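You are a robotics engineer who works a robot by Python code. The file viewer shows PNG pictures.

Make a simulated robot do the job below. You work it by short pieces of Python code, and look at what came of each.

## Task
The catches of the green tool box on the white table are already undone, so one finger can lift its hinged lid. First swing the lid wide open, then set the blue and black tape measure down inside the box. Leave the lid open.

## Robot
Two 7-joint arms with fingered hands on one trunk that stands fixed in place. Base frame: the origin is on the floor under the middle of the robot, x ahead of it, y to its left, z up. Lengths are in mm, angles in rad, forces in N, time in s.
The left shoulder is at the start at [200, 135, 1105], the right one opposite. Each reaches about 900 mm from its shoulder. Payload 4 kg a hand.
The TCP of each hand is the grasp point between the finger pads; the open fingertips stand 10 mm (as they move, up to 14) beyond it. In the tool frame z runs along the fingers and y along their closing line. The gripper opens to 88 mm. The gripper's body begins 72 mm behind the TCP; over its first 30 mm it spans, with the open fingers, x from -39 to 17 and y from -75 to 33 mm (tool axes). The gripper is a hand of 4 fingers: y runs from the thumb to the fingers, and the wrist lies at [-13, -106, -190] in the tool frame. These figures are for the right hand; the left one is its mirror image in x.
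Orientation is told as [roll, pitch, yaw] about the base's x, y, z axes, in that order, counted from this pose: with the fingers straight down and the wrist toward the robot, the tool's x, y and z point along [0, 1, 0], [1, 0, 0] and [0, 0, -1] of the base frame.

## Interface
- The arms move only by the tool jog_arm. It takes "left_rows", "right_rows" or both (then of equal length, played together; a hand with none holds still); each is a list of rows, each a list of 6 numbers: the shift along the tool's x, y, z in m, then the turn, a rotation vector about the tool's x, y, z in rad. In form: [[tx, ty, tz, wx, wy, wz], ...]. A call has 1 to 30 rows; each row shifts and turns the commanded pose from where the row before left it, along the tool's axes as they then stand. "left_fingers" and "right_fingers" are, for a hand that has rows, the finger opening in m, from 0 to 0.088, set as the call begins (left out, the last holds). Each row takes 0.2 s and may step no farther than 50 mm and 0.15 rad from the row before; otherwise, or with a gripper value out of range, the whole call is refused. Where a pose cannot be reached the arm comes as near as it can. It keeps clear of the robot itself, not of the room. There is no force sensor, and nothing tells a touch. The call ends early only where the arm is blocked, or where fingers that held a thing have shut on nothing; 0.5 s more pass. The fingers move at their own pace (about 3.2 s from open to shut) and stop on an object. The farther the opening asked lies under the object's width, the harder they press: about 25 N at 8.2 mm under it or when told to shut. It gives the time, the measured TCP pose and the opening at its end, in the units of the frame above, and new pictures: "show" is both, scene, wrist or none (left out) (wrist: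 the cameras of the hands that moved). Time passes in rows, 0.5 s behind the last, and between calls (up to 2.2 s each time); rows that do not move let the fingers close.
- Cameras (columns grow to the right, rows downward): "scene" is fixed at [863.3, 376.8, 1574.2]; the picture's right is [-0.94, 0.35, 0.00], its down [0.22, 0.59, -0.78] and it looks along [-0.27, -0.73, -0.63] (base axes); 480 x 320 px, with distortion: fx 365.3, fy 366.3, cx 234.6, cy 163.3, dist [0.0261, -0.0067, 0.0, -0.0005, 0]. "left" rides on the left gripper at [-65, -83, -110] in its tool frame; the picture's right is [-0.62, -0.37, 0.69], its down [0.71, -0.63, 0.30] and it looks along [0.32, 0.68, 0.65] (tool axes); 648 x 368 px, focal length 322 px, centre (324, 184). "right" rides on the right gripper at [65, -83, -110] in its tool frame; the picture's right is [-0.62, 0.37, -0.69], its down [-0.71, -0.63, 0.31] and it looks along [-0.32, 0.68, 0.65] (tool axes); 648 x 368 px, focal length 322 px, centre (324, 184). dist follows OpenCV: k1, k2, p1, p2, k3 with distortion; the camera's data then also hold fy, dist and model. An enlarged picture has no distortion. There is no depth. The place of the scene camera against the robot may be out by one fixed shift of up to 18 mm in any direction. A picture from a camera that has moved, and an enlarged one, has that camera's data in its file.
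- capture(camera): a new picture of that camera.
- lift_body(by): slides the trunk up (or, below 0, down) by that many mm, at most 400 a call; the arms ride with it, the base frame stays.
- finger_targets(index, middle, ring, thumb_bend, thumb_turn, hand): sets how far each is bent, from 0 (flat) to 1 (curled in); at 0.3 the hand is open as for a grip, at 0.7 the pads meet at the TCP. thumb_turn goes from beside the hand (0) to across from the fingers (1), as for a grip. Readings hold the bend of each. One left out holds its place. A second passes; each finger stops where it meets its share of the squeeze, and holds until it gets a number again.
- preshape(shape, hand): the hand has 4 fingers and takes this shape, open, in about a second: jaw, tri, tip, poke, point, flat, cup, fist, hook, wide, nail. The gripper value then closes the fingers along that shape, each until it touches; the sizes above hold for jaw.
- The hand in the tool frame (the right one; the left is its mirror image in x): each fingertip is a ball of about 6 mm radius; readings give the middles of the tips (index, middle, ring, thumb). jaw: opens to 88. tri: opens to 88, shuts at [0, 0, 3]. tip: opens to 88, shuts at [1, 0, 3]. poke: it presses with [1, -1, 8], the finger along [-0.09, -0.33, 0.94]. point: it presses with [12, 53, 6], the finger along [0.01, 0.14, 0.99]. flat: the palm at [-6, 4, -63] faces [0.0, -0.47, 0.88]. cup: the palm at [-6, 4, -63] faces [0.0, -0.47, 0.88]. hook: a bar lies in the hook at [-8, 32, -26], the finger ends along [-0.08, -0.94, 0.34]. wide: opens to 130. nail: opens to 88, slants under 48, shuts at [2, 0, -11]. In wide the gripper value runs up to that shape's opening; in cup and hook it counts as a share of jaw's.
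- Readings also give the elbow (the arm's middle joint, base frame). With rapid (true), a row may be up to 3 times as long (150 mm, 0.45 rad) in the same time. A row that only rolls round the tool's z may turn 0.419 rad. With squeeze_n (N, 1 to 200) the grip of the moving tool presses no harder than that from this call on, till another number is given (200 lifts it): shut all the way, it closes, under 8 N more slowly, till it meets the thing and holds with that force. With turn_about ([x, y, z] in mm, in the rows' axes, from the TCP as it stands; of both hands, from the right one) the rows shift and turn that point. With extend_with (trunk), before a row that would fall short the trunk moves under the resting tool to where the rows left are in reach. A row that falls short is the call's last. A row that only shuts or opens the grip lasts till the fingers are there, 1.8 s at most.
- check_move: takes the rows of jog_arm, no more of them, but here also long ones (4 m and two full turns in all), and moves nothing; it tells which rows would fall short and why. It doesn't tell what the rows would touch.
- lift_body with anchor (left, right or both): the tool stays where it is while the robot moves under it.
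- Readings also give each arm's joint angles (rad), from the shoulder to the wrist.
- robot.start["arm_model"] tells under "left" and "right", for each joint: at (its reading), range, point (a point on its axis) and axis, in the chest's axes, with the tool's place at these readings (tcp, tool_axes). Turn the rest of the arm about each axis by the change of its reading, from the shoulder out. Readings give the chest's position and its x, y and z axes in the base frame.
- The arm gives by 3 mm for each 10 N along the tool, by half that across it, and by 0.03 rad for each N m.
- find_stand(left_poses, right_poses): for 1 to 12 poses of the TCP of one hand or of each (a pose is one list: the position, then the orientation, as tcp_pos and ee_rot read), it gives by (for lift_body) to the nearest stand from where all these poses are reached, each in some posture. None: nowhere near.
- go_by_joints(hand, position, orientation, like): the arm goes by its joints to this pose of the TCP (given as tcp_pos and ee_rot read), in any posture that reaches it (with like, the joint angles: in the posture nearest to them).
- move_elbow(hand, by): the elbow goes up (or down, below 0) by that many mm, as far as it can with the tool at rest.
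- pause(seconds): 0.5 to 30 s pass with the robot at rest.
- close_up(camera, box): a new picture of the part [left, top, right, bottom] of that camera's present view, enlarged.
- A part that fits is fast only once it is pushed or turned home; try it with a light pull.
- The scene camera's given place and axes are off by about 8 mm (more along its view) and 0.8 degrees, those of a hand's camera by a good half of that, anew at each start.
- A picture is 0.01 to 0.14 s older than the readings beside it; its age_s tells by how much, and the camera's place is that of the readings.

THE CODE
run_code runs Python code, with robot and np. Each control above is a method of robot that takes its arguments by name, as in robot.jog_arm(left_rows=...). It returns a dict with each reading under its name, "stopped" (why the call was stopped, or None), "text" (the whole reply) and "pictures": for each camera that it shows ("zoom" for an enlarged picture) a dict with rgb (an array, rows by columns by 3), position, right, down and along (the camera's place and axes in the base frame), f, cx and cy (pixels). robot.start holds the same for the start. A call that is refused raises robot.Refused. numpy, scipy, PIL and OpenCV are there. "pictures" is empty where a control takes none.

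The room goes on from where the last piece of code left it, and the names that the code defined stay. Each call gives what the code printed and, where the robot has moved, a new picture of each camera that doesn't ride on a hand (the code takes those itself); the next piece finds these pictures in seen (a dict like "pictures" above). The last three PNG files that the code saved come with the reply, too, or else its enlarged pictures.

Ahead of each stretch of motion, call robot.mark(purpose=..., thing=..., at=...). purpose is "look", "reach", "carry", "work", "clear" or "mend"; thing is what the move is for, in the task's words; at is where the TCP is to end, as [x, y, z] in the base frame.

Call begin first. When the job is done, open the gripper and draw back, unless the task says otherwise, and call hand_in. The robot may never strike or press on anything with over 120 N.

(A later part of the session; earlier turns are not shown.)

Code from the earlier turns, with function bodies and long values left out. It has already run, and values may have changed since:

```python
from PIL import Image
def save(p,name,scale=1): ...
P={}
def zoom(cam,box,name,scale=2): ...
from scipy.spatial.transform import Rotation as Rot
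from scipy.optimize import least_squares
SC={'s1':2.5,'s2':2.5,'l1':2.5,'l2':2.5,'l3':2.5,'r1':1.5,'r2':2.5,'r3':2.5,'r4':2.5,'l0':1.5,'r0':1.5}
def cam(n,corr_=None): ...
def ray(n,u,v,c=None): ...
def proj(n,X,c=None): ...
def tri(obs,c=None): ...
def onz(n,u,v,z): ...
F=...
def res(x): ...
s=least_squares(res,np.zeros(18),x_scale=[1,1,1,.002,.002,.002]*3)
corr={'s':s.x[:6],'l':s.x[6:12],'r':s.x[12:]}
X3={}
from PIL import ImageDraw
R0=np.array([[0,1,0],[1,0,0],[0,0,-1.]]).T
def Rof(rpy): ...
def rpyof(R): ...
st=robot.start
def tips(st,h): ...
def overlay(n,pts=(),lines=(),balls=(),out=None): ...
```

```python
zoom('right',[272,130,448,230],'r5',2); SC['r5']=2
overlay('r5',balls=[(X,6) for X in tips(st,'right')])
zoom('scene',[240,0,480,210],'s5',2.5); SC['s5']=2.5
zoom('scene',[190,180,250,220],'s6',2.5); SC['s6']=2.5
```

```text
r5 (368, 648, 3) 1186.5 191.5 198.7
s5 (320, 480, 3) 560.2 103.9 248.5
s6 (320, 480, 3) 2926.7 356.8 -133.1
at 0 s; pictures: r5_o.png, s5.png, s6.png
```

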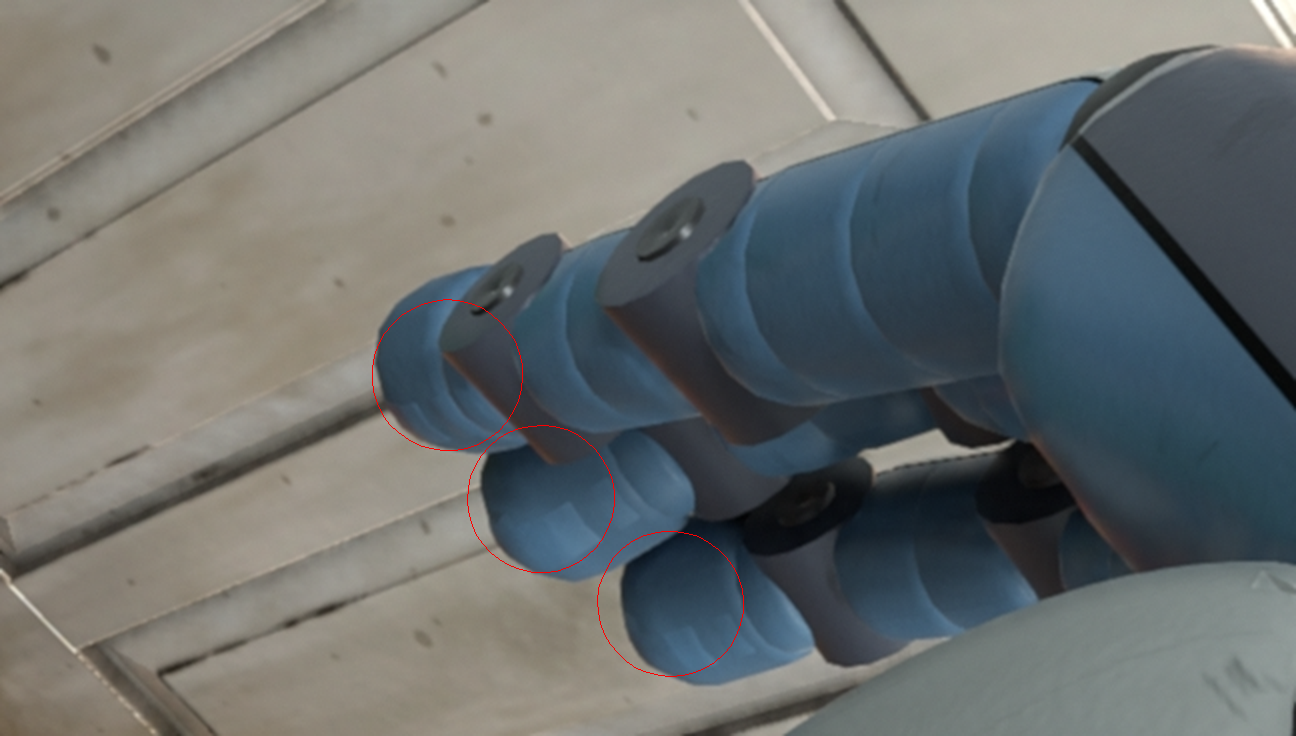

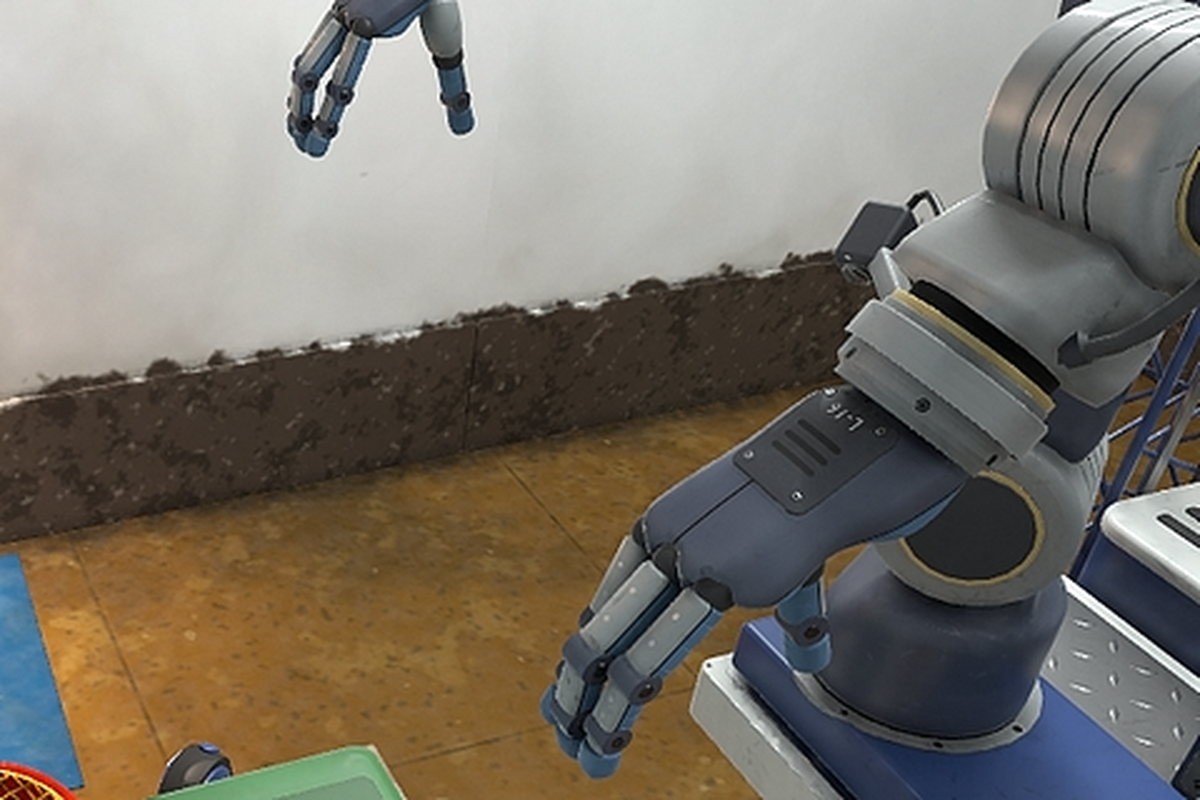

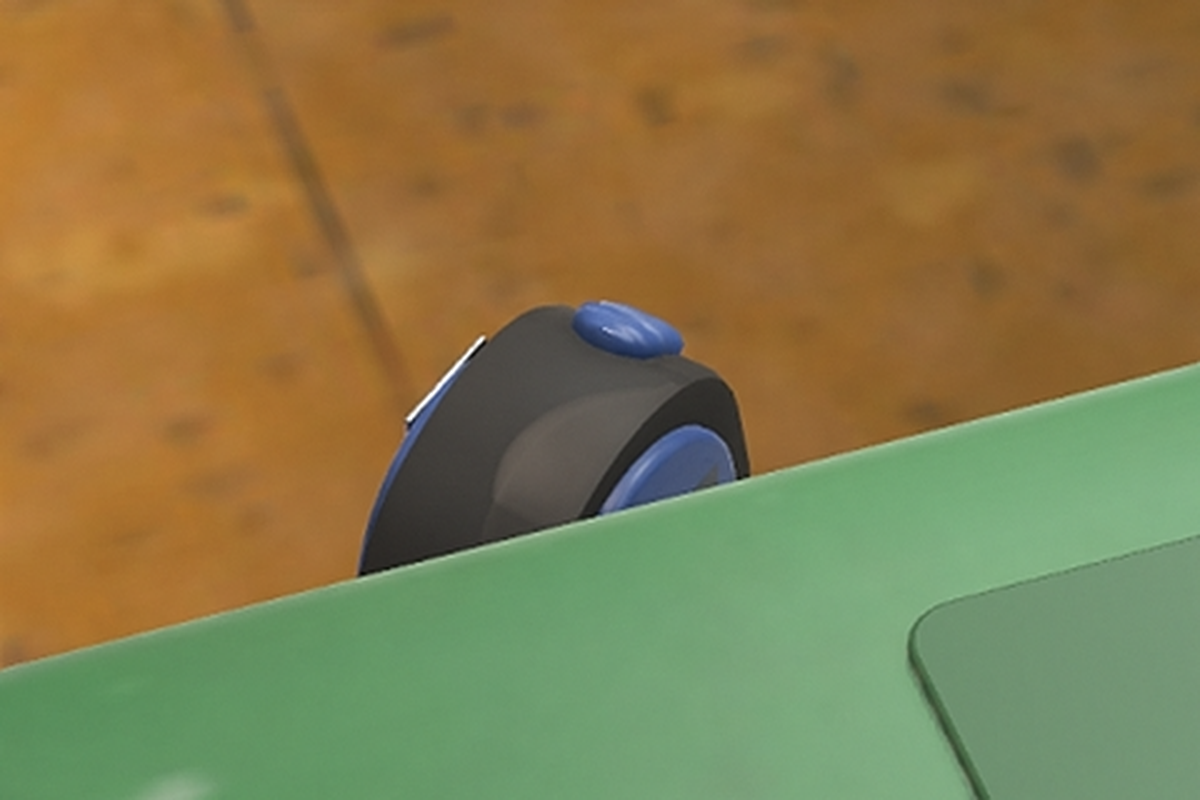

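```python
tl=tips(st,'left'); tr=tips(st,'right')
K=[(tl[2],('s3',330,682)),(tl[3],('s3',944,370)),(tr[2],('s4',293,584)),(tr[3],('s4',855,496)),
   (tl[0],('l4',710,300)),(tl[1],('l4',610,438)),(tl[2],('l4',468,552)),
   (tr[0],('r5',453,368)),(tr[1],('r5',556,500)),(tr[2],('r5',695,608))]
F['btn']=[('s6',627,328),('r1',463,317)]
def res(x):
    c={'s':x[:6],'l':x[6:12],'r':x[12:]}
    T={k:tri(o,c) for k,o in F.items()}
    r=[t[1]/0.6 for t in T.values()]
    for X,ob in K:
        o,d=ray(*ob,c); r.append(np.cross(X-o,d)/1.0)
    zz=np.array([T[k][0][2] for k in ['B','C','fpif','fpir','npir','npor','npif','fpof']]); r.append((zz-zz.mean())/1.0)
    r.append([(T['tcfar'][0][2]-T['tcnear'][0][2])/1.0])
    sg=np.array([6,6,9,.008,.008,.008]+[3,3,4,.005,.005,.005]*2)
    return np.concatenate(r+[x/sg])
s=least_squares(res,np.zeros(18),x_scale=[1,1,1,.002,.002,.002]*3)
corr={'s':s.x[:6],'l':s.x[6:12],'r':s.x[12:]}; print(corr, s.cost)
for k,o in F.items():
    X,e=tri(o); X3[k]=X; print(k,X,np.linalg.norm(e).round(1))
for X,ob in K:
    o,d=ray(*ob); print(np.linalg.norm(np.cross(X-o,d)).round(1),end=' ')
zt=(X3['tcfar'][2]+X3['tcnear'][2])/2
print('\ncable at box foot',tri([('s2',722,653),('l3',1024,780)]))
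print('foot front',onz('s2',722,651,zt),onz('s2',300,797,zt),onz('s2',1085,527,zt))
print('foot rear',onz('r4',190,805,zt),onz('r4',900,315,zt),onz('r4',60,750,zt))
def ony(n,u,v,y):
    o,d=ray(n,u,v); return o+d*(y-o[1])/d[1]
for y in [-62,-64,-66,-68]:
    print(y,'seam',ony('s2',750,441,y),ony('l3',850,557,y),ony('s2',340,577,y),ony('l3',240,140,y))
for zz in [830,835]:
    print('rear seam',onz('r4',270,703,zz),onz('r4',900,270,zz),'hinge',onz('r4',530,535,zz),onz('r4',672,440,zz),'side',onz('r4',80,642,zz))
print('tape foot',onz('r1',352,388,zt+2),onz('r1',437,394,zt+4))
for zz in [760,765,770]:
    print(zz,onz('r1',415,260,zz),onz('r1',522,260,zz),onz('s6',640,420,zz),onz('s6',470,372,zz))
```

```text
{'s': array([ 2.369, -1.732, -9.633, -0.011, -0.006, -0.012]), 'l': array([ 5.983,  1.564,  4.458,  0.001,  0.002, -0.001]), 'r': array([ 1.514, -2.586, -1.841,  0.013,  0.015,  0.002])} 94.4953388692868
A [812.623 -93.636 877.922] 0.6
B [ 857.454 -163.965  880.418] 0.7
C [ 866.799 -206.662  879.851] 0.5
D [ 733.207 -235.833  876.808] 1.7
E [ 722.575 -194.982  877.739] 0.7
fpif [ 842.387 -104.553  879.111] 0.8
fpir [ 841.721 -231.188  878.985] 1.4
npir [ 633.297 -230.373  878.632] 0.4
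npor [ 557.795 -230.372  879.174] 1.3
npif [ 631.76  -105.2    879.627] 0.7
fpof [ 917.659 -104.948  878.814] 1.1
fpor [ 918.539 -232.093  876.234] 1.5
tabfar [771.801 -57.6   829.122] 0.1
tabnear [703.24  -58.333 829.698] 0.0
tcfar [ 975.962 -428.673  695.864] 0.3
tcnear [ 457.587 -426.859  696.628] 0.0
lt1 [608.449  -7.973 797.472] 0.1
lt2 [638.434  -8.112 794.621] 0.1
lp1 [604.643 -60.188 842.99 ] 0.2
lp2 [641.545 -59.318 845.315] 0.1
lp3 [832.718 -59.202 845.054] 0.0
lp4 [869.819 -58.64  845.668] 0.3
btn [ 615.788 -409.956  760.283] 0.8
2.1 1.2 8.4 6.4 0.5 0.8 0.7 0.3 0.6 1.2 
cable at box foot (array([679.035, -67.026, 697.23 ]), array([-0.289, -0.179,  0.151,  0.279,  0.24 ,  0.051]))
foot front [678.795 -68.495 696.246] [817.872 -67.617 696.246] [549.803 -68.786 696.246]
foot rear [ 553.536 -264.591  696.246] [ 779.228 -266.941  696.246] [ 546.646 -238.4    696.246]
-62 seam [674.626 -62.    822.867] [678.745 -62.    825.434] [798.083 -62.    820.385] [795.304 -62.    819.073]
-64 seam [673.779 -64.    819.462] [683.893 -64.    810.892] [797.791 -64.    816.969] [803.761 -64.    804.351]
-66 seam [672.932 -66.    816.057] [689.042 -66.    796.351] [797.498 -66.    813.552] [812.218 -66.    789.628]
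-68 seam [672.085 -68.    812.651] [694.191 -68.    781.809] [797.205 -68.    810.136] [820.675 -68.    774.906]
rear seam [ 545.432 -273.975  830.   ] [ 712.631 -274.079  830.   ] hinge [ 603.017 -275.802  830.   ] [ 640.02  -276.385  830.   ] side [ 533.716 -245.935  830.   ]
rear seam [ 544.074 -274.65   835.   ] [ 709.71  -274.753  835.   ] hinge [ 601.12  -276.459  835.   ] [ 637.778 -277.037  835.   ] side [ 532.468 -246.872  835.   ]
tape foot [ 598.183 -406.918  698.246] [ 612.32  -427.616  700.246]
760 [ 619.371 -387.248  760.   ] [ 640.496 -410.226  760.   ] [ 620.554 -390.613  760.   ] [ 642.52  -409.661  760.   ]
765 [ 617.559 -386.908  765.   ] [ 638.509 -409.695  765.   ] [ 622.032 -385.901  765.   ] [ 643.864 -404.833  765.   ]
770 [ 615.747 -386.567  770.   ] [ 636.523 -409.165  770.   ] [ 623.509 -381.189  770.   ] [ 645.207 -400.006  770.   ]
at 0 s; pictures: none, as the robot has not moved
```

```python
print(s.status,s.nfev,s.optimality)
sc=np.array([1,1,1,.002,.002,.002]*3)
s=least_squares(lambda y:res(y*sc),np.zeros(18),method='lm')
x=s.x*sc
corr={'s':x[:6],'l':x[6:12],'r':x[12:]}; print(corr, s.cost)
for X,ob in K:
    print(ob,proj(ob[0],X))
for n in ['s1','s2','s3','s4','s6','l0','l1','l2','l4','r0','r1','r4','r5']: print(n,P[n]['position'],P[n]['along'],P[n]['right'])
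print(tr,tl)
```

```text
2 8 0.001772672426795907
{'s': array([ 2.369, -1.732, -9.633, -0.011, -0.006, -0.012]), 'l': array([ 5.983,  1.564,  4.458,  0.001,  0.002, -0.001]), 'r': array([ 1.514, -2.586, -1.841,  0.013,  0.015,  0.002])} 94.49533887484662
('s3', 330, 682) [346.146 672.766]
('s3', 944, 370) [936.012 375.533]
('s4', 293, 584) [257.582 544.27 ]
('s4', 855, 496) [878.664 527.595]
('l4', 710, 300) [708.258 307.02 ]
('l4', 610, 438) [613.307 428.75 ]
('l4', 468, 552) [474.647 557.479]
('r5', 453, 368) [454.974 371.896]
('r5', 556, 500) [549.038 498.338]
('r5', 695, 608) [680.306 605.417]
s1 [ 863.3  376.8 1574.2] [-0.274 -0.729 -0.628] [-0.936  0.351  0.   ]
s2 [ 863.3  376.8 1574.2] [-0.274 -0.729 -0.628] [-0.936  0.351  0.   ]
s3 [ 863.3  376.8 1574.2] [-0.274 -0.729 -0.628] [-0.936  0.351  0.   ]
s4 [ 863.3  376.8 1574.2] [-0.274 -0.729 -0.628] [-0.936  0.351  0.   ]
s6 [ 863.3  376.8 1574.2] [-0.274 -0.729 -0.628] [-0.936  0.351  0.   ]
l0 [ 497.5    9.6 1345.3] [ 0.683  0.325 -0.654] [-0.369 -0.619 -0.693]
l1 [ 497.5    9.6 1345.3] [ 0.683  0.325 -0.654] [-0.369 -0.619 -0.693]
l2 [ 497.5    9.6 1345.3] [ 0.683  0.325 -0.654] [-0.369 -0.619 -0.693]
l4 [ 497.5    9.6 1345.3] [ 0.683  0.325 -0.654] [-0.369 -0.619 -0.693]
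r0 [ 399.4 -347.6 1361.4] [ 0.683 -0.325 -0.654] [ 0.368 -0.621  0.692]
r1 [ 399.4 -347.6 1361.4] [ 0.683 -0.325 -0.654] [ 0.368 -0.621  0.692]
r4 [ 399.4 -347.6 1361.4] [ 0.683 -0.325 -0.654] [ 0.368 -0.621  0.692]
r5 [ 399.4 -347.6 1361.4] [ 0.683 -0.325 -0.654] [ 0.368 -0.621  0.692]
[[ 532.304 -408.25  1250.6  ]
 [ 532.291 -421.85  1249.6  ]
 [ 532.577 -435.75  1252.7  ]
 [ 432.3   -412.45  1251.5  ]] [[ 629.398   70.9   1233.351]
 [ 630.497   84.3   1232.15 ]
 [ 630.      99.4   1235.15 ]
 [ 530.398   76.5   1233.35 ]]
at 0 s; pictures: none, as the robot has not moved
```

```python
K[2]=(tr[0],K[2][1])
s=least_squares(lambda y:res(y*sc),np.zeros(18),method='lm'); x=s.x*sc
corr={'s':x[:6],'l':x[6:12],'r':x[12:]}; print(corr, s.cost)
for k,o in F.items():
    X,e=tri(o); X3[k]=X; print(k,X,np.linalg.norm(e).round(1))
for X,ob in K:
    o,d=ray(*ob); print(np.linalg.norm(np.cross(X-o,d)).round(1),end=' ')
zt=(X3['tcfar'][2]+X3['tcnear'][2])/2
print('\ncable at box foot',tri([('s2',722,653),('l3',1024,780)]))
print('foot front',onz('s2',722,651,zt),onz('s2',300,797,zt),onz('s2',1085,527,zt))
print('foot rear',onz('r4',190,805,zt),onz('r4',900,315,zt),onz('r4',60,750,zt))
for y in [-60,-62,-64]:
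    print(y,'seam',ony('s2',750,441,y),ony('l3',850,557,y),ony('s2',340,577,y),ony('l3',240,140,y))
for zz in [825]:
    print('rear seam',onz('r4',270,703,zz),onz('r4',900,270,zz),'hinge',onz('r4',530,535,zz),onz('r4',672,440,zz),'side',onz('r4',80,642,zz))
print('tape foot',onz('r1',352,388,zt+2),onz('r1',437,394,zt+4))
for zz in [760,765,770]:
    print(zz,onz('r1',415,260,zz),onz('r1',522,260,zz),onz('s6',640,420,zz),onz('s6',470,372,zz))
```

```text
{'s': array([ 1.56 , -1.78 ,  0.298, -0.013,  0.001, -0.013]), 'l': array([ 5.519,  1.276,  4.855, -0.003,  0.007,  0.006]), 'r': array([ 3.022, -3.52 , -3.258,  0.009,  0.003,  0.003])} 31.775725339699715
A [805.726 -91.664 880.355] 0.6
B [ 849.822 -161.533  882.152] 0.9
C [ 858.932 -203.889  881.262] 0.5
D [ 726.966 -232.568  878.289] 1.2
E [ 716.581 -191.967  879.531] 0.4
fpif [ 835.074 -102.592  881.355] 0.7
fpir [ 834.143 -228.163  880.286] 1.8
npir [ 628.048 -226.916  879.955] 0.2
npor [ 553.127 -226.802  880.377] 1.1
npif [ 627.259 -102.948  881.854] 0.8
fpof [ 909.368 -103.39   880.596] 1.0
fpor [ 909.805 -229.238  877.322] 1.1
tabfar [765.478 -56.034 831.984] 0.0
tabnear [697.788 -56.566 832.633] 0.1
tcfar [ 964.519 -423.324  697.339] 0.1
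tcnear [ 451.019 -422.181  697.142] 0.2
lt1 [604.064  -6.362 801.013] 0.3
lt2 [633.71   -6.581 798.188] 0.5
lp1 [600.374 -58.209 845.768] 0.3
lp2 [636.909 -57.429 848.113] 0.0
lp3 [825.654 -57.845 847.63 ] 0.1
lp4 [862.241 -57.417 848.129] 0.4
btn [ 609.018 -405.281  761.122] 0.4
1.4 0.9 0.6 0.5 0.6 0.9 0.4 0.9 0.1 0.6 
cable at box foot (array([672.961, -64.816, 701.167]), array([-0.493, -0.307,  0.261,  0.479,  0.41 ,  0.084]))
foot front [672.227 -67.991 697.241] [810.1   -67.46  697.241] [544.172 -67.966 697.241]
foot rear [ 546.842 -259.702  697.241] [ 771.311 -262.378  697.241] [ 540.009 -233.457  697.241]
-60 seam [669.582 -60.    826.176] [673.334 -60.    828.83 ] [791.462 -60.    824.152] [786.967 -60.    824.734]
-62 seam [668.703 -62.    822.74 ] [678.441 -62.    814.004] [791.141 -62.    820.707] [795.383 -62.    809.789]
-64 seam [667.823 -64.    819.303] [683.548 -64.    799.178] [790.82  -64.    817.262] [803.799 -64.    794.844]
rear seam [ 541.703 -269.168  825.   ] [ 709.855 -269.543  825.   ] hinge [ 599.734 -271.109  825.   ] [ 636.957 -271.757  825.   ] side [ 529.933 -240.735  825.   ]
tape foot [ 591.081 -401.985  699.241] [ 605.118 -422.628  701.241]
760 [ 613.156 -382.834  760.   ] [ 634.119 -405.766  760.   ] [ 613.393 -386.765  760.   ] [ 635.106 -405.576  760.   ]
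765 [ 611.403 -382.529  765.   ] [ 632.194 -405.272  765.   ] [ 614.913 -382.087  765.   ] [ 636.493 -400.783  765.   ]
770 [ 609.651 -382.225  770.   ] [ 630.269 -404.779  770.   ] [ 616.434 -377.409  770.   ] [ 637.88 -395.99  770.  ]
at 0 s; pictures: none, as the robot has not moved
```

```python
from scipy.spatial.transform import Slerp
from scipy.interpolate import CubicSpline, PchipInterpolator
cur={h:(np.array(st[h+'_tcp_pos'],float),Rof(st[h+'_ee_rot'])) for h in ['left','right']}
def rows_of(start,poses):
    p,R=start; out=[]
    for q,S in poses:
        out.append([float(v) for v in np.r_[R.T@(q-p)/1000,Rot.from_matrix(R.T@S).as_rotvec()]]); p,R=q,S
    return out
def path(wps,vmax=40,wmax=0.11,ease=True):
    ps=np.array([w[0] for w in wps],float); Rs=Rot.from_matrix([w[1] for w in wps])
    d=[max(np.linalg.norm(ps[i+1]-ps[i])/vmax,(Rs[i].inv()*Rs[i+1]).magnitude()/wmax,1e-3) for i in range(len(ps)-1)]
    t=np.r_[0,np.cumsum(d)]; sp=PchipInterpolator(t,ps); sl=Slerp(t,Rs)
    n=int(np.ceil(t[-1]))+(2 if ease else 0)
    w=np.ones(n)
    if ease and n>=4: w[[0,-1]]=.35; w[[1,-2]]=.72
    elif ease: w[[0,-1]]=.6
    tt=np.minimum(np.cumsum(w)/w.sum()*t[-1],t[-1])
    return [(sp(a),sl(a).as_matrix()) for a in tt]
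def show(r,h):
    print('stopped',r['stopped'],'t',r['clock'])
    for k in ['tcp_pos','ee_rot','finger_gap','bend','fingertips','joint angles','elbow']: print(' ',k,r.get(h+'_'+k))
    print('  chest',r.get('chest position'))
def go(h,poses,**kw):
    global last
    r=robot.jog_arm(**{h+'_rows':rows_of(cur[h],poses)},**kw); last=r
    cur[h]=poses[-1] if r['stopped'] is None else (np.array(r[h+'_tcp_pos'],float),Rof(r[h+'_ee_rot']))
    show(r,h); print('  aim',poses[-1][0],rpyof(poses[-1][1])); return r
def Ry(a): return Rot.from_euler('y',a,degrees=True).as_matrix()
def Rx(a): return Rot.from_euler('x',a,degrees=True).as_matrix()
def Rz(a): return Rot.from_euler('z',a,degrees=True).as_matrix()
def tapelines(c,yaw,r=33,t=16,rd=22,td=20):
    n=Rz(yaw)@[1,0,0]; a=Rz(yaw)@[0,1,0]; L=[]
    for rr,tt in [(r,t),(r,-t),(rd,td),(rd,-td)]:
        L.append([c+tt*n+rr*(np.cos(q)*a+np.sin(q)*np.array([0,0,1])) for q in np.linspace(0,2*np.pi,40)])
    return L
tc=np.array([624,-391,732.])
overlay('r1',lines=tapelines(tc,-50)); overlay('s6',lines=tapelines(tc,-50))
Rg=Rz(-50)@R0@Ry(18)
g=tc+[0,0,6]
for nm,v in [('cam',[65,-83,-110]),('wrist',[-13,-106,-190]),('z',[0,0,-100])]: print(nm,g+Rg@v)
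pre=g+Rg@[0,0,-100]
pp=path([cur['right'],(pre,Rg)])+path([(pre,Rg),(g,Rg)],20)
print(len(pp)); print(robot.check_move(right_rows=rows_of(cur['right'],pp))['text'])
```

```text
cam [ 591.965 -309.532  862.702]
wrist [ 501.416 -355.487  914.684]
z [ 600.328 -410.863  833.106]
20
every row is in reach
right fingertips at the last pose, as now bent (base frame): [[659.0, -425.0, 738.0], [650.0, -434.0, 733.0], [639.0, -443.0, 731.0], [591.0, -352.0, 738.0]]
at 0 s; pictures: scene, r1_o.png, s6_o.png
```

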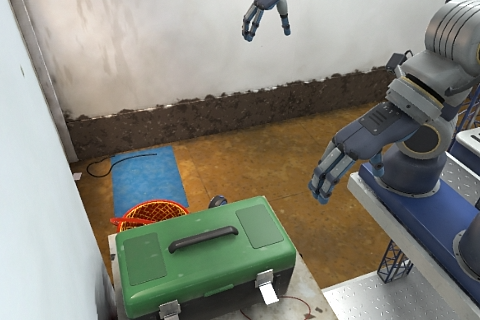

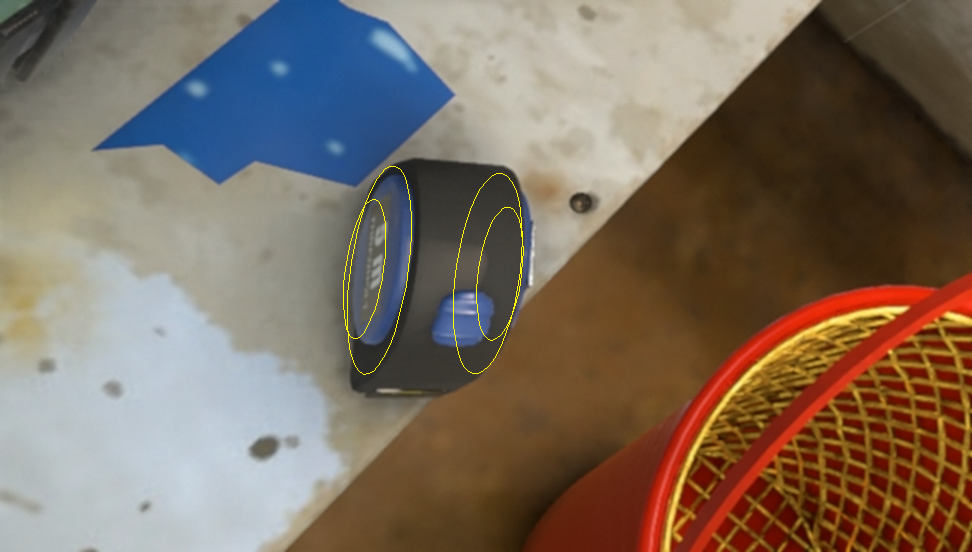

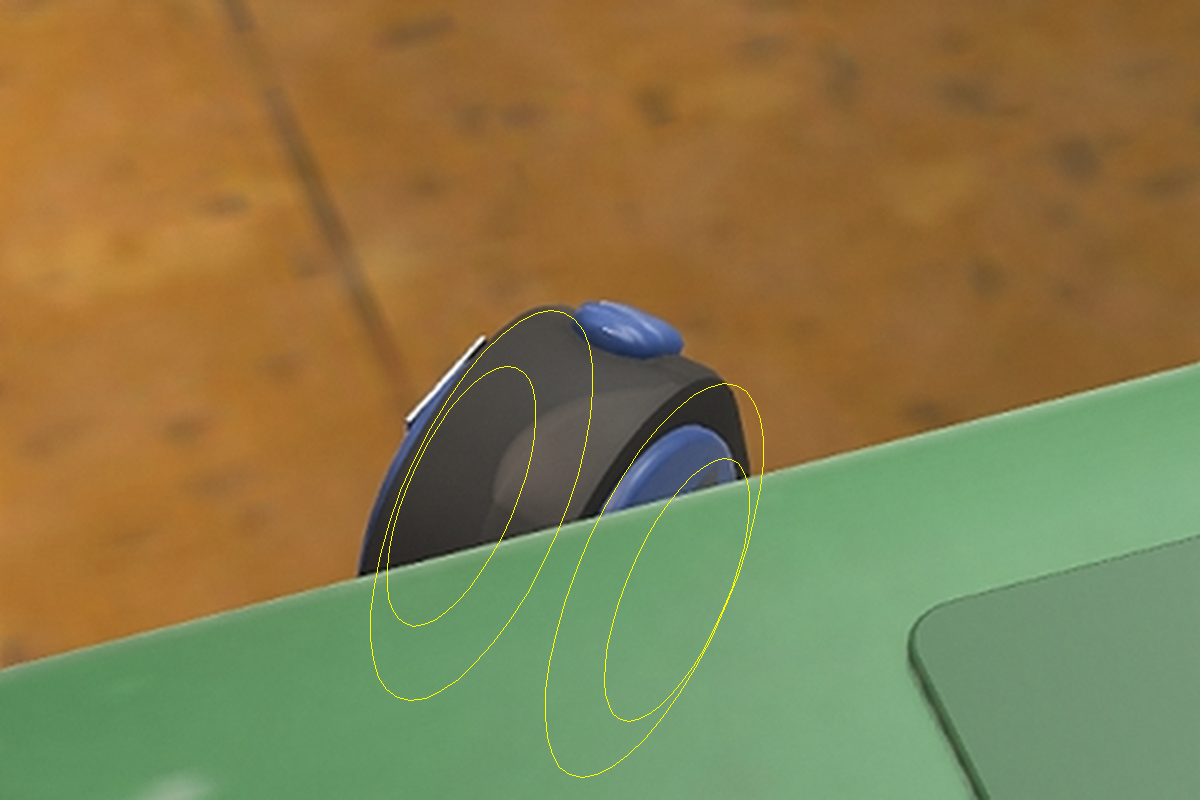

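```python
tc=np.array([626,-392,734.])
Rg=Rz(-51)@R0@Ry(27)
g=tc+[0,0,4]; pre=g+Rg@[0,0,-90]
pp=path([cur['right'],(pre,Rg)],44)
print(robot.check_move(right_rows=rows_of(cur['right'],pp+[(g,Rg)]))['text'])
robot.mark(purpose='reach',thing='blue and black tape measure',at=[float(v) for v in g])
r=robot.preshape(shape='tri',hand='right'); show(r,'right')
r=go('right',pp,right_fingers=0.076,show='wrist')
P['r6']=r['pictures']['right']; SC['r6']=2; save(P['r6'],'r6.png',2); overlay('r6',lines=tapelines(tc,-51))
u,v=proj('r6',tc)/2
zoom('right',[int(u-140),int(min(v+80,368)-160),int(u+140),int(min(v+80,368))],'r7',2); SC['r7']=2; overlay('r7',lines=tapelines(tc,-51))
```

```text
every row is in reach
right fingertips at the last pose, as now bent (base frame): [[660.0, -427.0, 739.0], [652.0, -435.0, 732.0], [641.0, -444.0, 728.0], [594.0, -353.0, 738.0]]
stopped None t 0.9
  tcp_pos [483.0, -412.4, 1252.7]
  ee_rot [0.0, 0.0, -0.001]
  finger_gap 86.5
  bend [0.31, 0.3, 0.93, 0.3, 0.97]
  fingertips [[6.9, 48.9, 2.0], [-7.8, 49.4, 2.6], [-20.3, -5.8, -43.6], [0.1, -50.3, 1.0]]
  joint angles [0.915, -0.051, -0.103, 1.812, 0.609, 1.093, -1.227]
  elbow [205.0, -150.6, 1467.5]
  chest [202.2, -0.2, 1104.8]
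stopped None t 4.5
  tcp_pos [595.5, -418.7, 819.3]
  ee_rot [0.474, -0.001, -0.893]
  finger_gap 76.6
  bend [0.35, 0.35, 0.95, 0.35, 0.98]
  fingertips [[6.8, 44.7, 3.3], [-7.2, 43.9, 3.2], [-20.8, -6.8, -46.4], [0.2, -44.7, 2.8]]
  joint angles [0.733, 0.904, -0.086, 2.178, 2.615, 0.761, -2.311]
  elbow [423.6, -343.4, 1300.4]
  chest [202.5, -0.4, 1104.4]
  aim [ 594.246 -417.713  818.191] [ 0.471 -0.    -0.89 ]
r7 (368, 648, 3) 741.5 572.4 -32.2
at 5 s; pictures: scene, r6_o.png, r7.png, r7_o.png
```

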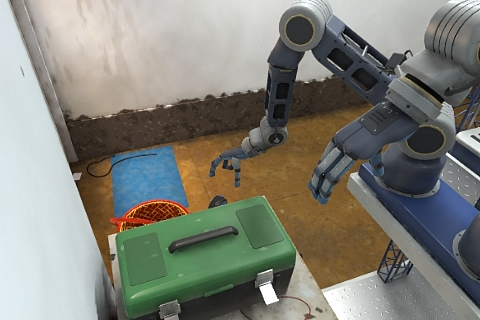

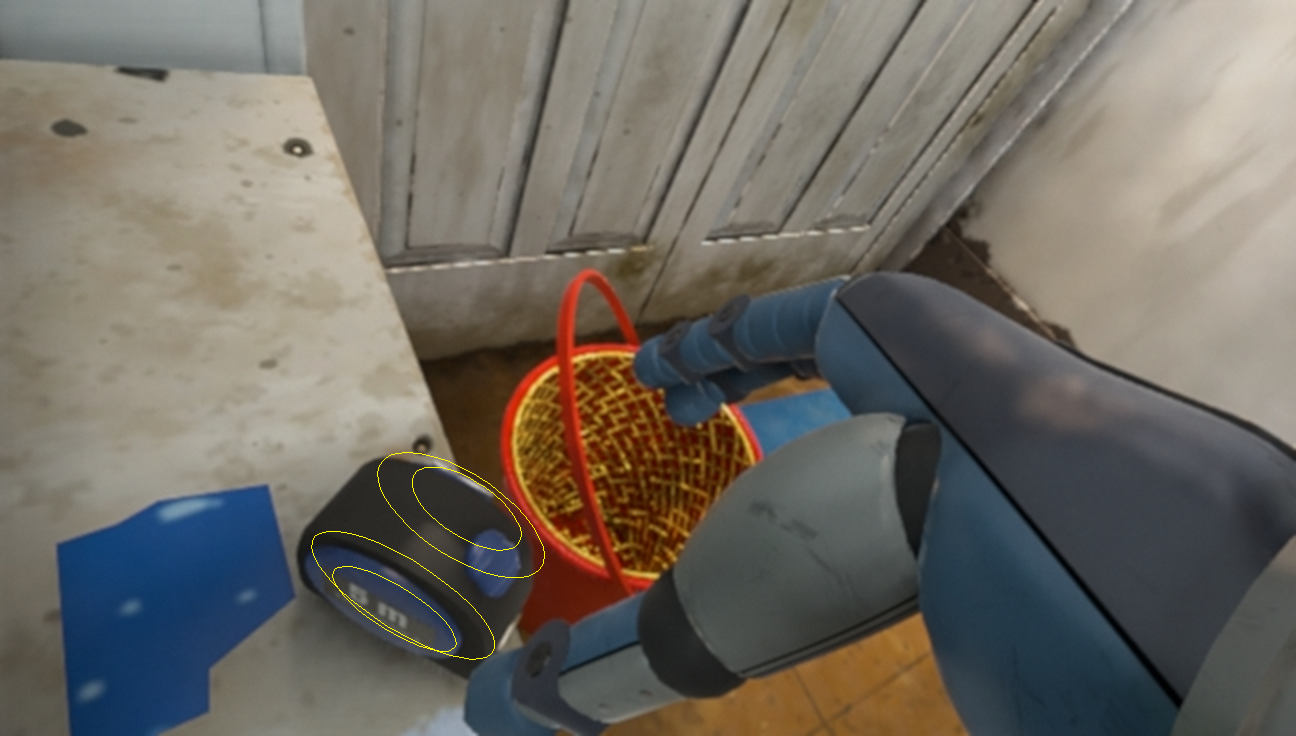

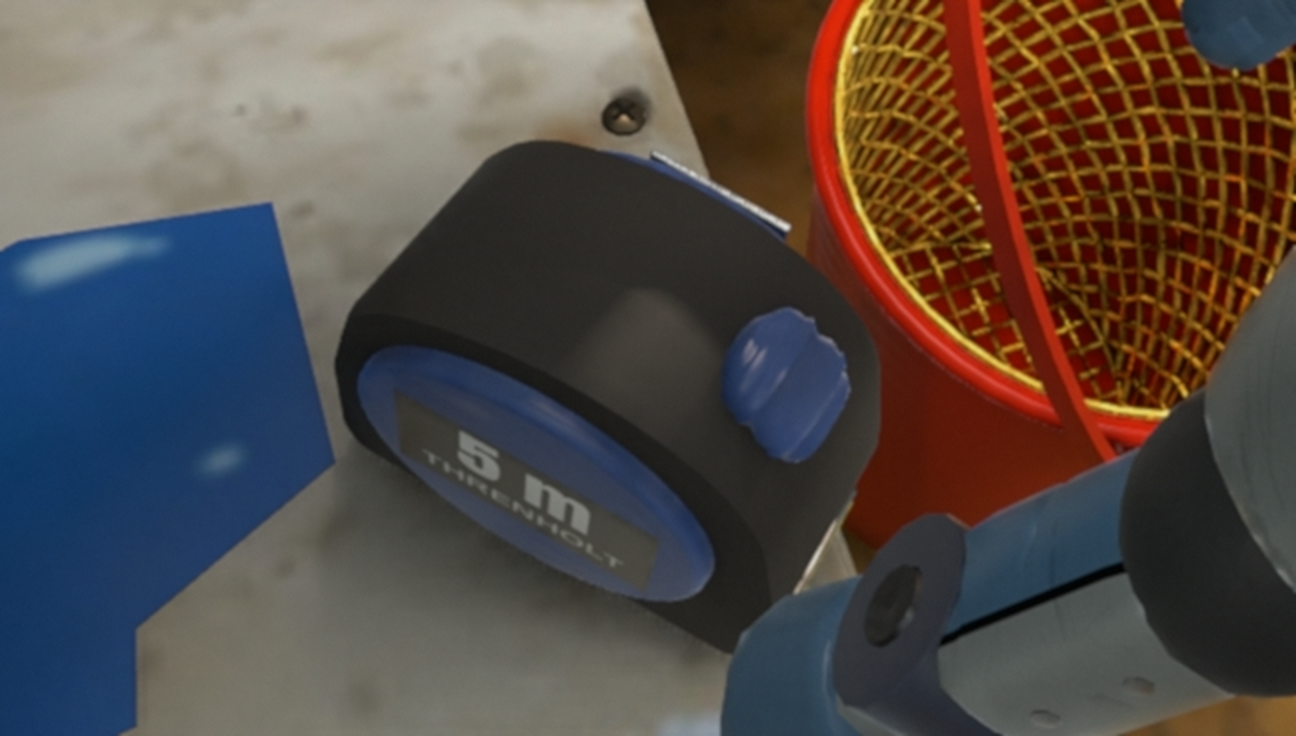

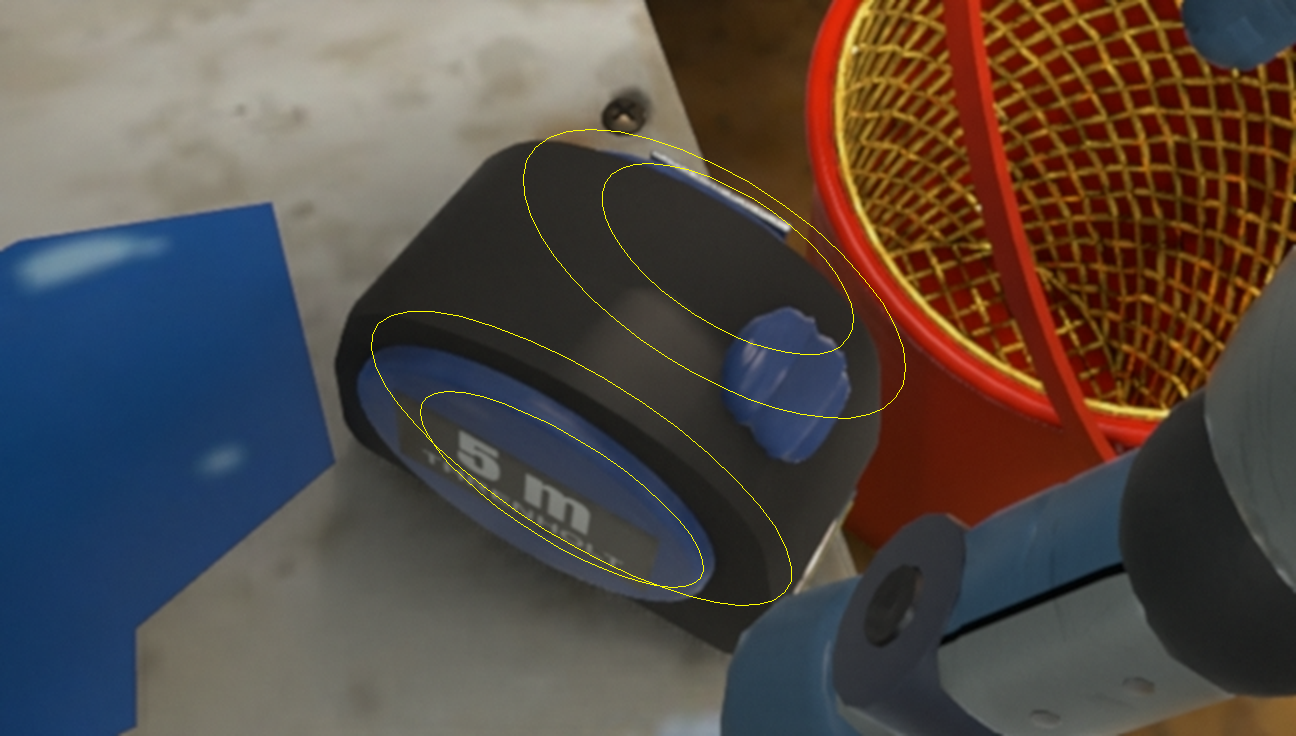

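```python
F.update({'screw':[('r7',623,115),('r1',582,203)],'bp1':[('r7',271,203),('r1',454,94)],'bp2':[('r7',333,461),('r1',356,186)],
'screw2':[('r6',297,148),('r4',1441,424)],'spot':[('r6',69,128),('r4',1274,204)],
'clip1':[('r7',653,155),('s6',408,421),('r1',534,222)],'clip2':[('r7',789,228),('s6',484,338),('r1',530,287)],
'five':[('r7',478,457),('r1',381,237)],'m':[('r7',556,505),('r1',377,272)]})
F['tcfar']=F['tcfar'][:2]+[('r6',312,77)]; F['btn']=F['btn'][:2]+[('r7',788,385)]
def res(x):
    c={'s':x[:6],'l':x[6:12],'r':x[12:]}
    T={k:tri(o,c) for k,o in F.items()}
    r=[t[1]/0.7 for t in T.values()]
    for X,ob in K:
        o,d=ray(*ob,c); r.append(np.cross(X-o,d)/1.0)
    zz=np.array([T[k][0][2] for k in ['B','C','fpif','fpir','npir','npor','npif','fpof']]); r.append((zz-zz.mean())/1.0)
    zz=np.array([T[k][0][2] for k in TAB]); r.append((zz-zz.mean())/1.0)
    sg=np.array([6,6,9,.008,.008,.008]+[3,3,4,.005,.005,.005]*2)
    return np.concatenate(r+[x/sg])
TAB=['tcfar','tcnear','bp1','bp2','spot']
def refit():
    global corr
    s=least_squares(lambda y:res(y*sc),np.zeros(18),method='lm'); x=s.x*sc
    corr={'s':x[:6],'l':x[6:12],'r':x[12:]}; print(corr, s.cost)
    for k,o in F.items():
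        X,e=tri(o); X3[k]=X; print(k,X,np.linalg.norm(e).round(1))
refit()
d=X3['clip1']-X3['clip2']; print(np.degrees(np.arctan2(d[1],d[0]))-90)
zz=X3['five'][2]; a=onz('r7',396,391,zz+8); b=onz('r7',659,543,zz+8); d=a-b; print(a,b,(a+b)/2,np.degrees(np.arctan2(d[1],d[0]))-90, (X3['clip1']+X3['clip2'])/2)
```

```text
{'s': array([ 1.451, -0.983,  2.407, -0.011,  0.002, -0.015]), 'l': array([ 5.683,  1.048,  4.563, -0.004,  0.005,  0.006]), 'r': array([ 4.124, -3.1  , -1.375,  0.013, -0.002,  0.005])} 32.35893153217644
A [804.427 -90.434 882.846] 0.6
B [ 848.339 -159.929  884.535] 0.9
C [ 857.422 -202.079  883.595] 0.5
D [ 726.192 -230.95   880.499] 1.1
E [ 715.838 -190.546  881.759] 0.3
fpif [ 833.623 -101.258  883.846] 0.6
fpir [ 832.79  -226.306  882.568] 1.9
npir [ 627.709 -225.632  882.103] 0.0
npor [ 553.112 -225.711  882.479] 1.4
npif [ 626.845 -102.091  884.029] 0.8
fpof [ 907.524 -102.014  882.961] 1.0
fpor [ 907.969 -227.171  879.669] 1.0
tabfar [764.327 -55.123 834.57 ] 0.0
tabnear [696.974 -55.767 835.168] 0.1
tcfar [ 961.816 -419.611  701.146] 0.9
tcnear [ 451.753 -419.259  701.582] 0.1
lt1 [603.625  -5.927 803.73 ] 0.3
lt2 [633.133  -6.099 800.938] 0.5
lp1 [600.021 -57.571 848.176] 0.3
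lp2 [636.395 -56.744 850.498] 0.0
lp3 [824.212 -56.836 850.146] 0.1
lp4 [860.592 -56.341 850.687] 0.3
btn [ 608.554 -402.414  764.482] 0.6
screw [ 687.846 -409.352  699.876] 0.5
bp1 [ 685.98  -351.885  701.988] 0.3
bp2 [ 640.808 -352.97   701.518] 0.1
screw2 [ 888.433 -398.902  702.481] 0.5
spot [ 904.577 -302.243  701.681] 0.2
clip1 [ 646.239 -397.124  761.656] 0.6
clip2 [ 629.78  -410.652  761.787] 0.4
five [ 626.19  -369.841  723.185] 0.6
m [ 613.204 -376.505  733.496] 0.0
-50.58253741370771
[ 636.477 -361.573  731.185] [ 604.047 -387.726  731.185] [ 620.262 -374.65   731.185] -51.11548599441439 [ 638.01  -403.888  761.721]
at 5 s; pictures: none, as the robot has not moved
```

```python
tc=np.array([626,-388,736.5]); g=np.array([626,-389.3,742.])
robot.mark(purpose='reach',thing='blue and black tape measure',at=[float(v) for v in g])
r=go('right',path([cur['right'],(g,Rg)],24),right_fingers=0.066)
r=go('right',[(g,Rg)]*2,right_fingers=0.026,squeeze_n=22,show='wrist')
P['r8']=r['pictures']['right']; SC['r8']=2; save(P['r8'],'r8.png',2)
zoom('scene',[180,160,285,230],'s7',2.5)
```

```text
stopped None t 6.2
  tcp_pos [624.7, -388.9, 741.9]
  ee_rot [0.474, -0.001, -0.893]
  finger_gap 65.3
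  bend [0.4, 0.4, 0.95, 0.41, 0.99]
  fingertips [[6.6, 38.5, 3.2], [-7.3, 39.5, 3.3], [-21.2, -5.8, -46.7], [0.5, -40.3, 2.8]]
  joint angles [0.635, 1.126, -0.063, 2.059, 2.787, 0.843, -2.381]
  elbow [472.1, -340.5, 1225.9]
  chest [202.5, -0.4, 1105.1]
  aim [ 626.  -389.3  742. ] [ 0.471  0.    -0.89 ]
stopped None t 7.9
  tcp_pos [624.8, -389.0, 741.9]
  ee_rot [0.474, -0.001, -0.893]
  finger_gap 27.5
  bend [0.58, 0.58, 0.99, 0.58, 1.0]
  fingertips [[7.3, 19.7, 3.1], [-7.2, 20.3, 3.9], [-21.5, -5.9, -50.3], [-0.2, -20.1, 1.4]]
  joint angles [0.635, 1.126, -0.063, 2.059, 2.787, 0.843, -2.381]
  elbow [472.1, -340.5, 1225.9]
  chest [202.6, -0.4, 1105.0]
  aim [ 626.  -389.3  742. ] [ 0.471  0.    -0.89 ]
s7 (320, 480, 3) 1672.1 249.4 15.3
at 8 s; pictures: scene, r8.png, s7.png
```

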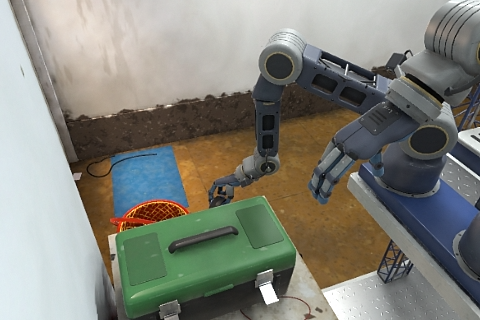

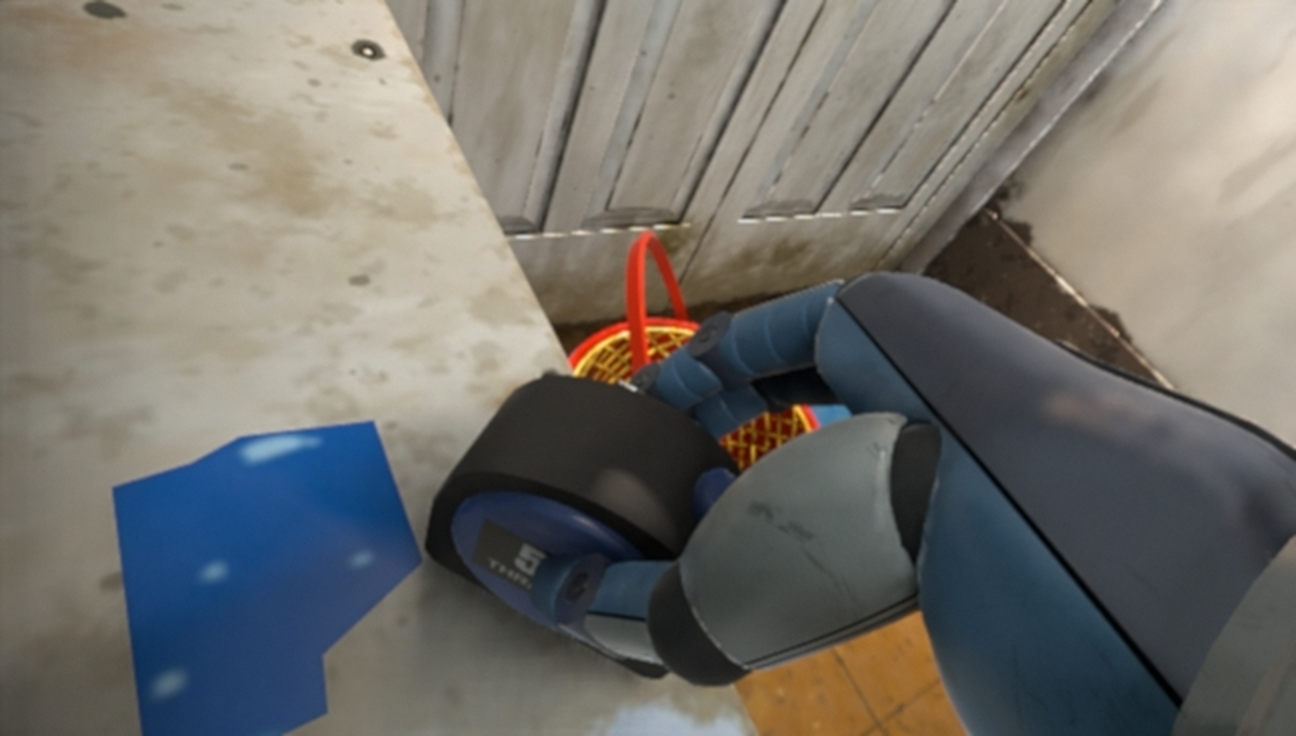

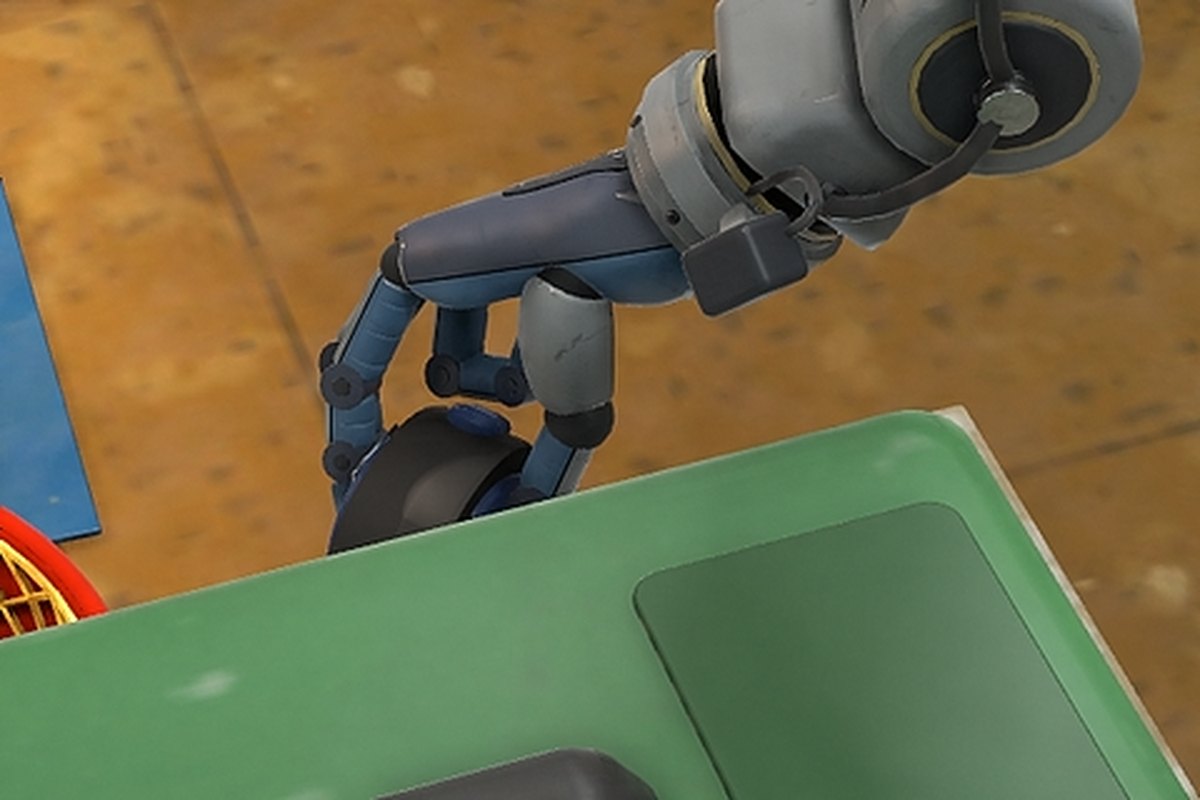

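```python
r=go('right',[(g,Rg)],right_fingers=0.0,squeeze_n=22,show='wrist')
P['r9']=r['pictures']['right']; SC['r9']=2; save(P['r9'],'r9.png',2)
```

```text
stopped None t 8.6
  tcp_pos [624.8, -388.9, 742.0]
  ee_rot [0.474, -0.001, -0.893]
  finger_gap 24.2
  bend [0.58, 0.58, 1.0, 0.58, 1.0]
  fingertips [[7.3, 19.7, 3.1], [-7.1, 19.6, 3.0], [-21.4, -4.1, -53.7], [-0.2, -20.1, 1.4]]
  joint angles [0.635, 1.126, -0.063, 2.059, 2.787, 0.843, -2.381]
  elbow [472.1, -340.5, 1225.9]
  chest [202.5, -0.4, 1105.1]
  aim [ 626.  -389.3  742. ] [ 0.471  0.    -0.89 ]
at 9 s; pictures: scene, r9.png
```

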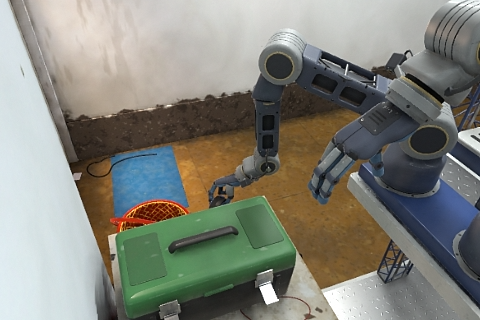

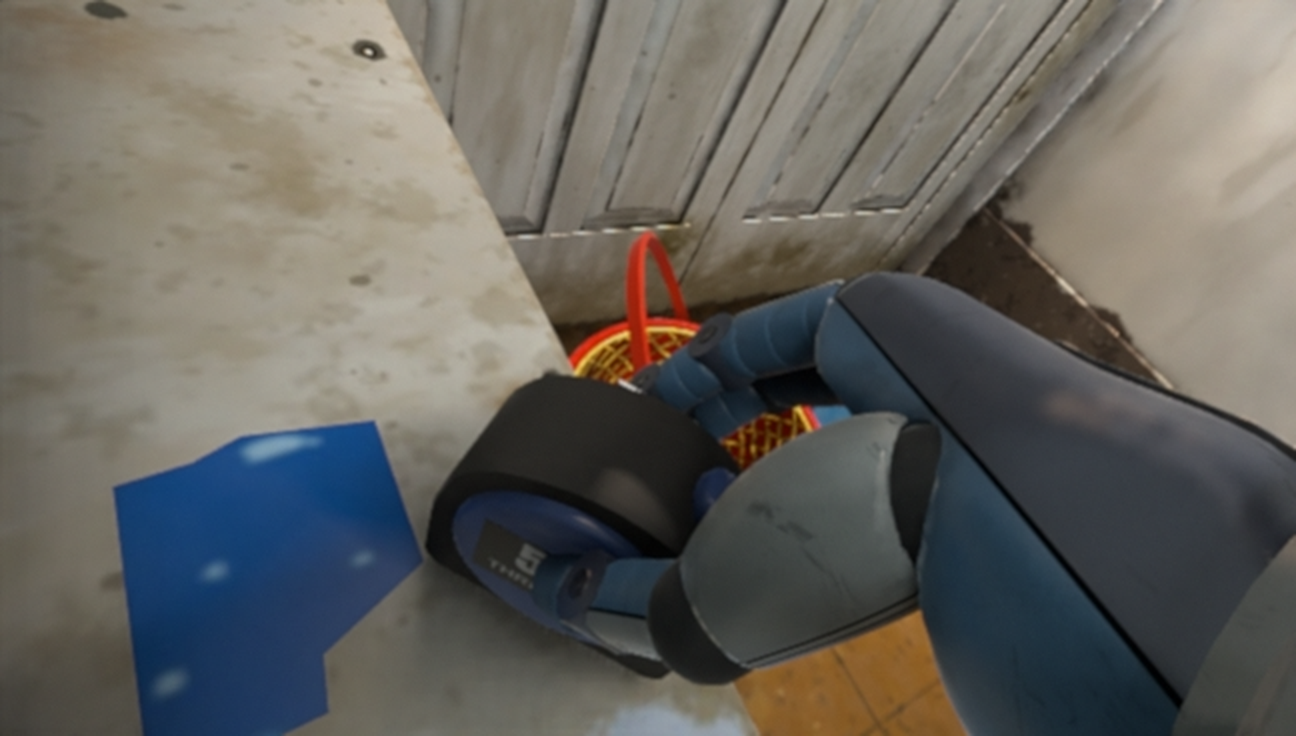

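```python
wait=np.array([600,-540,1060.])
pp=path([cur['right'],(g+[-2,-6,45],Rg),(g+[-12,-55,160],Rg),(wait,Rg)],38)
later=[(np.array([650,-400,1130.]),Rg),(np.array([720,-200,1100.]),Rg),(np.array([750,-160,950.]),Rg),(np.array([750,-160,748.]),Rg)]
print(robot.check_move(right_rows=rows_of(cur['right'],pp+later))['text'])
H=np.array([0,-269,828.])
def lpose(th,rad,off,roll,xx=740,tip=np.array([-12,52,0.])):
    T=H+[xx,0,0]+Rx(th)@[0,rad,off]; R=Rx(roll)@R0
    return T-R@tip,R
lp=[lpose(0,270,-12,-85),lpose(0,216,-12,-85)]+[lpose(a,205,-7,-85+a*0.85) for a in range(10,101,10)]
print(robot.check_move(left_rows=rows_of(cur['left'],lp))['text'])
```

```text
every row is in reach
right fingertips at the last pose, as now bent (base frame): [[767.0, -170.0, 749.0], [758.0, -178.0, 743.0], [713.0, -184.0, 787.0], [738.0, -144.0, 747.0]]
every row is in reach
left fingertips at the last pose, as now bent (base frame): [[736.0, -291.0, 1030.0], [737.0, -277.0, 1029.0], [737.0, -263.0, 1032.0], [637.0, -286.0, 1031.0]]
at 9 s; pictures: scene
```

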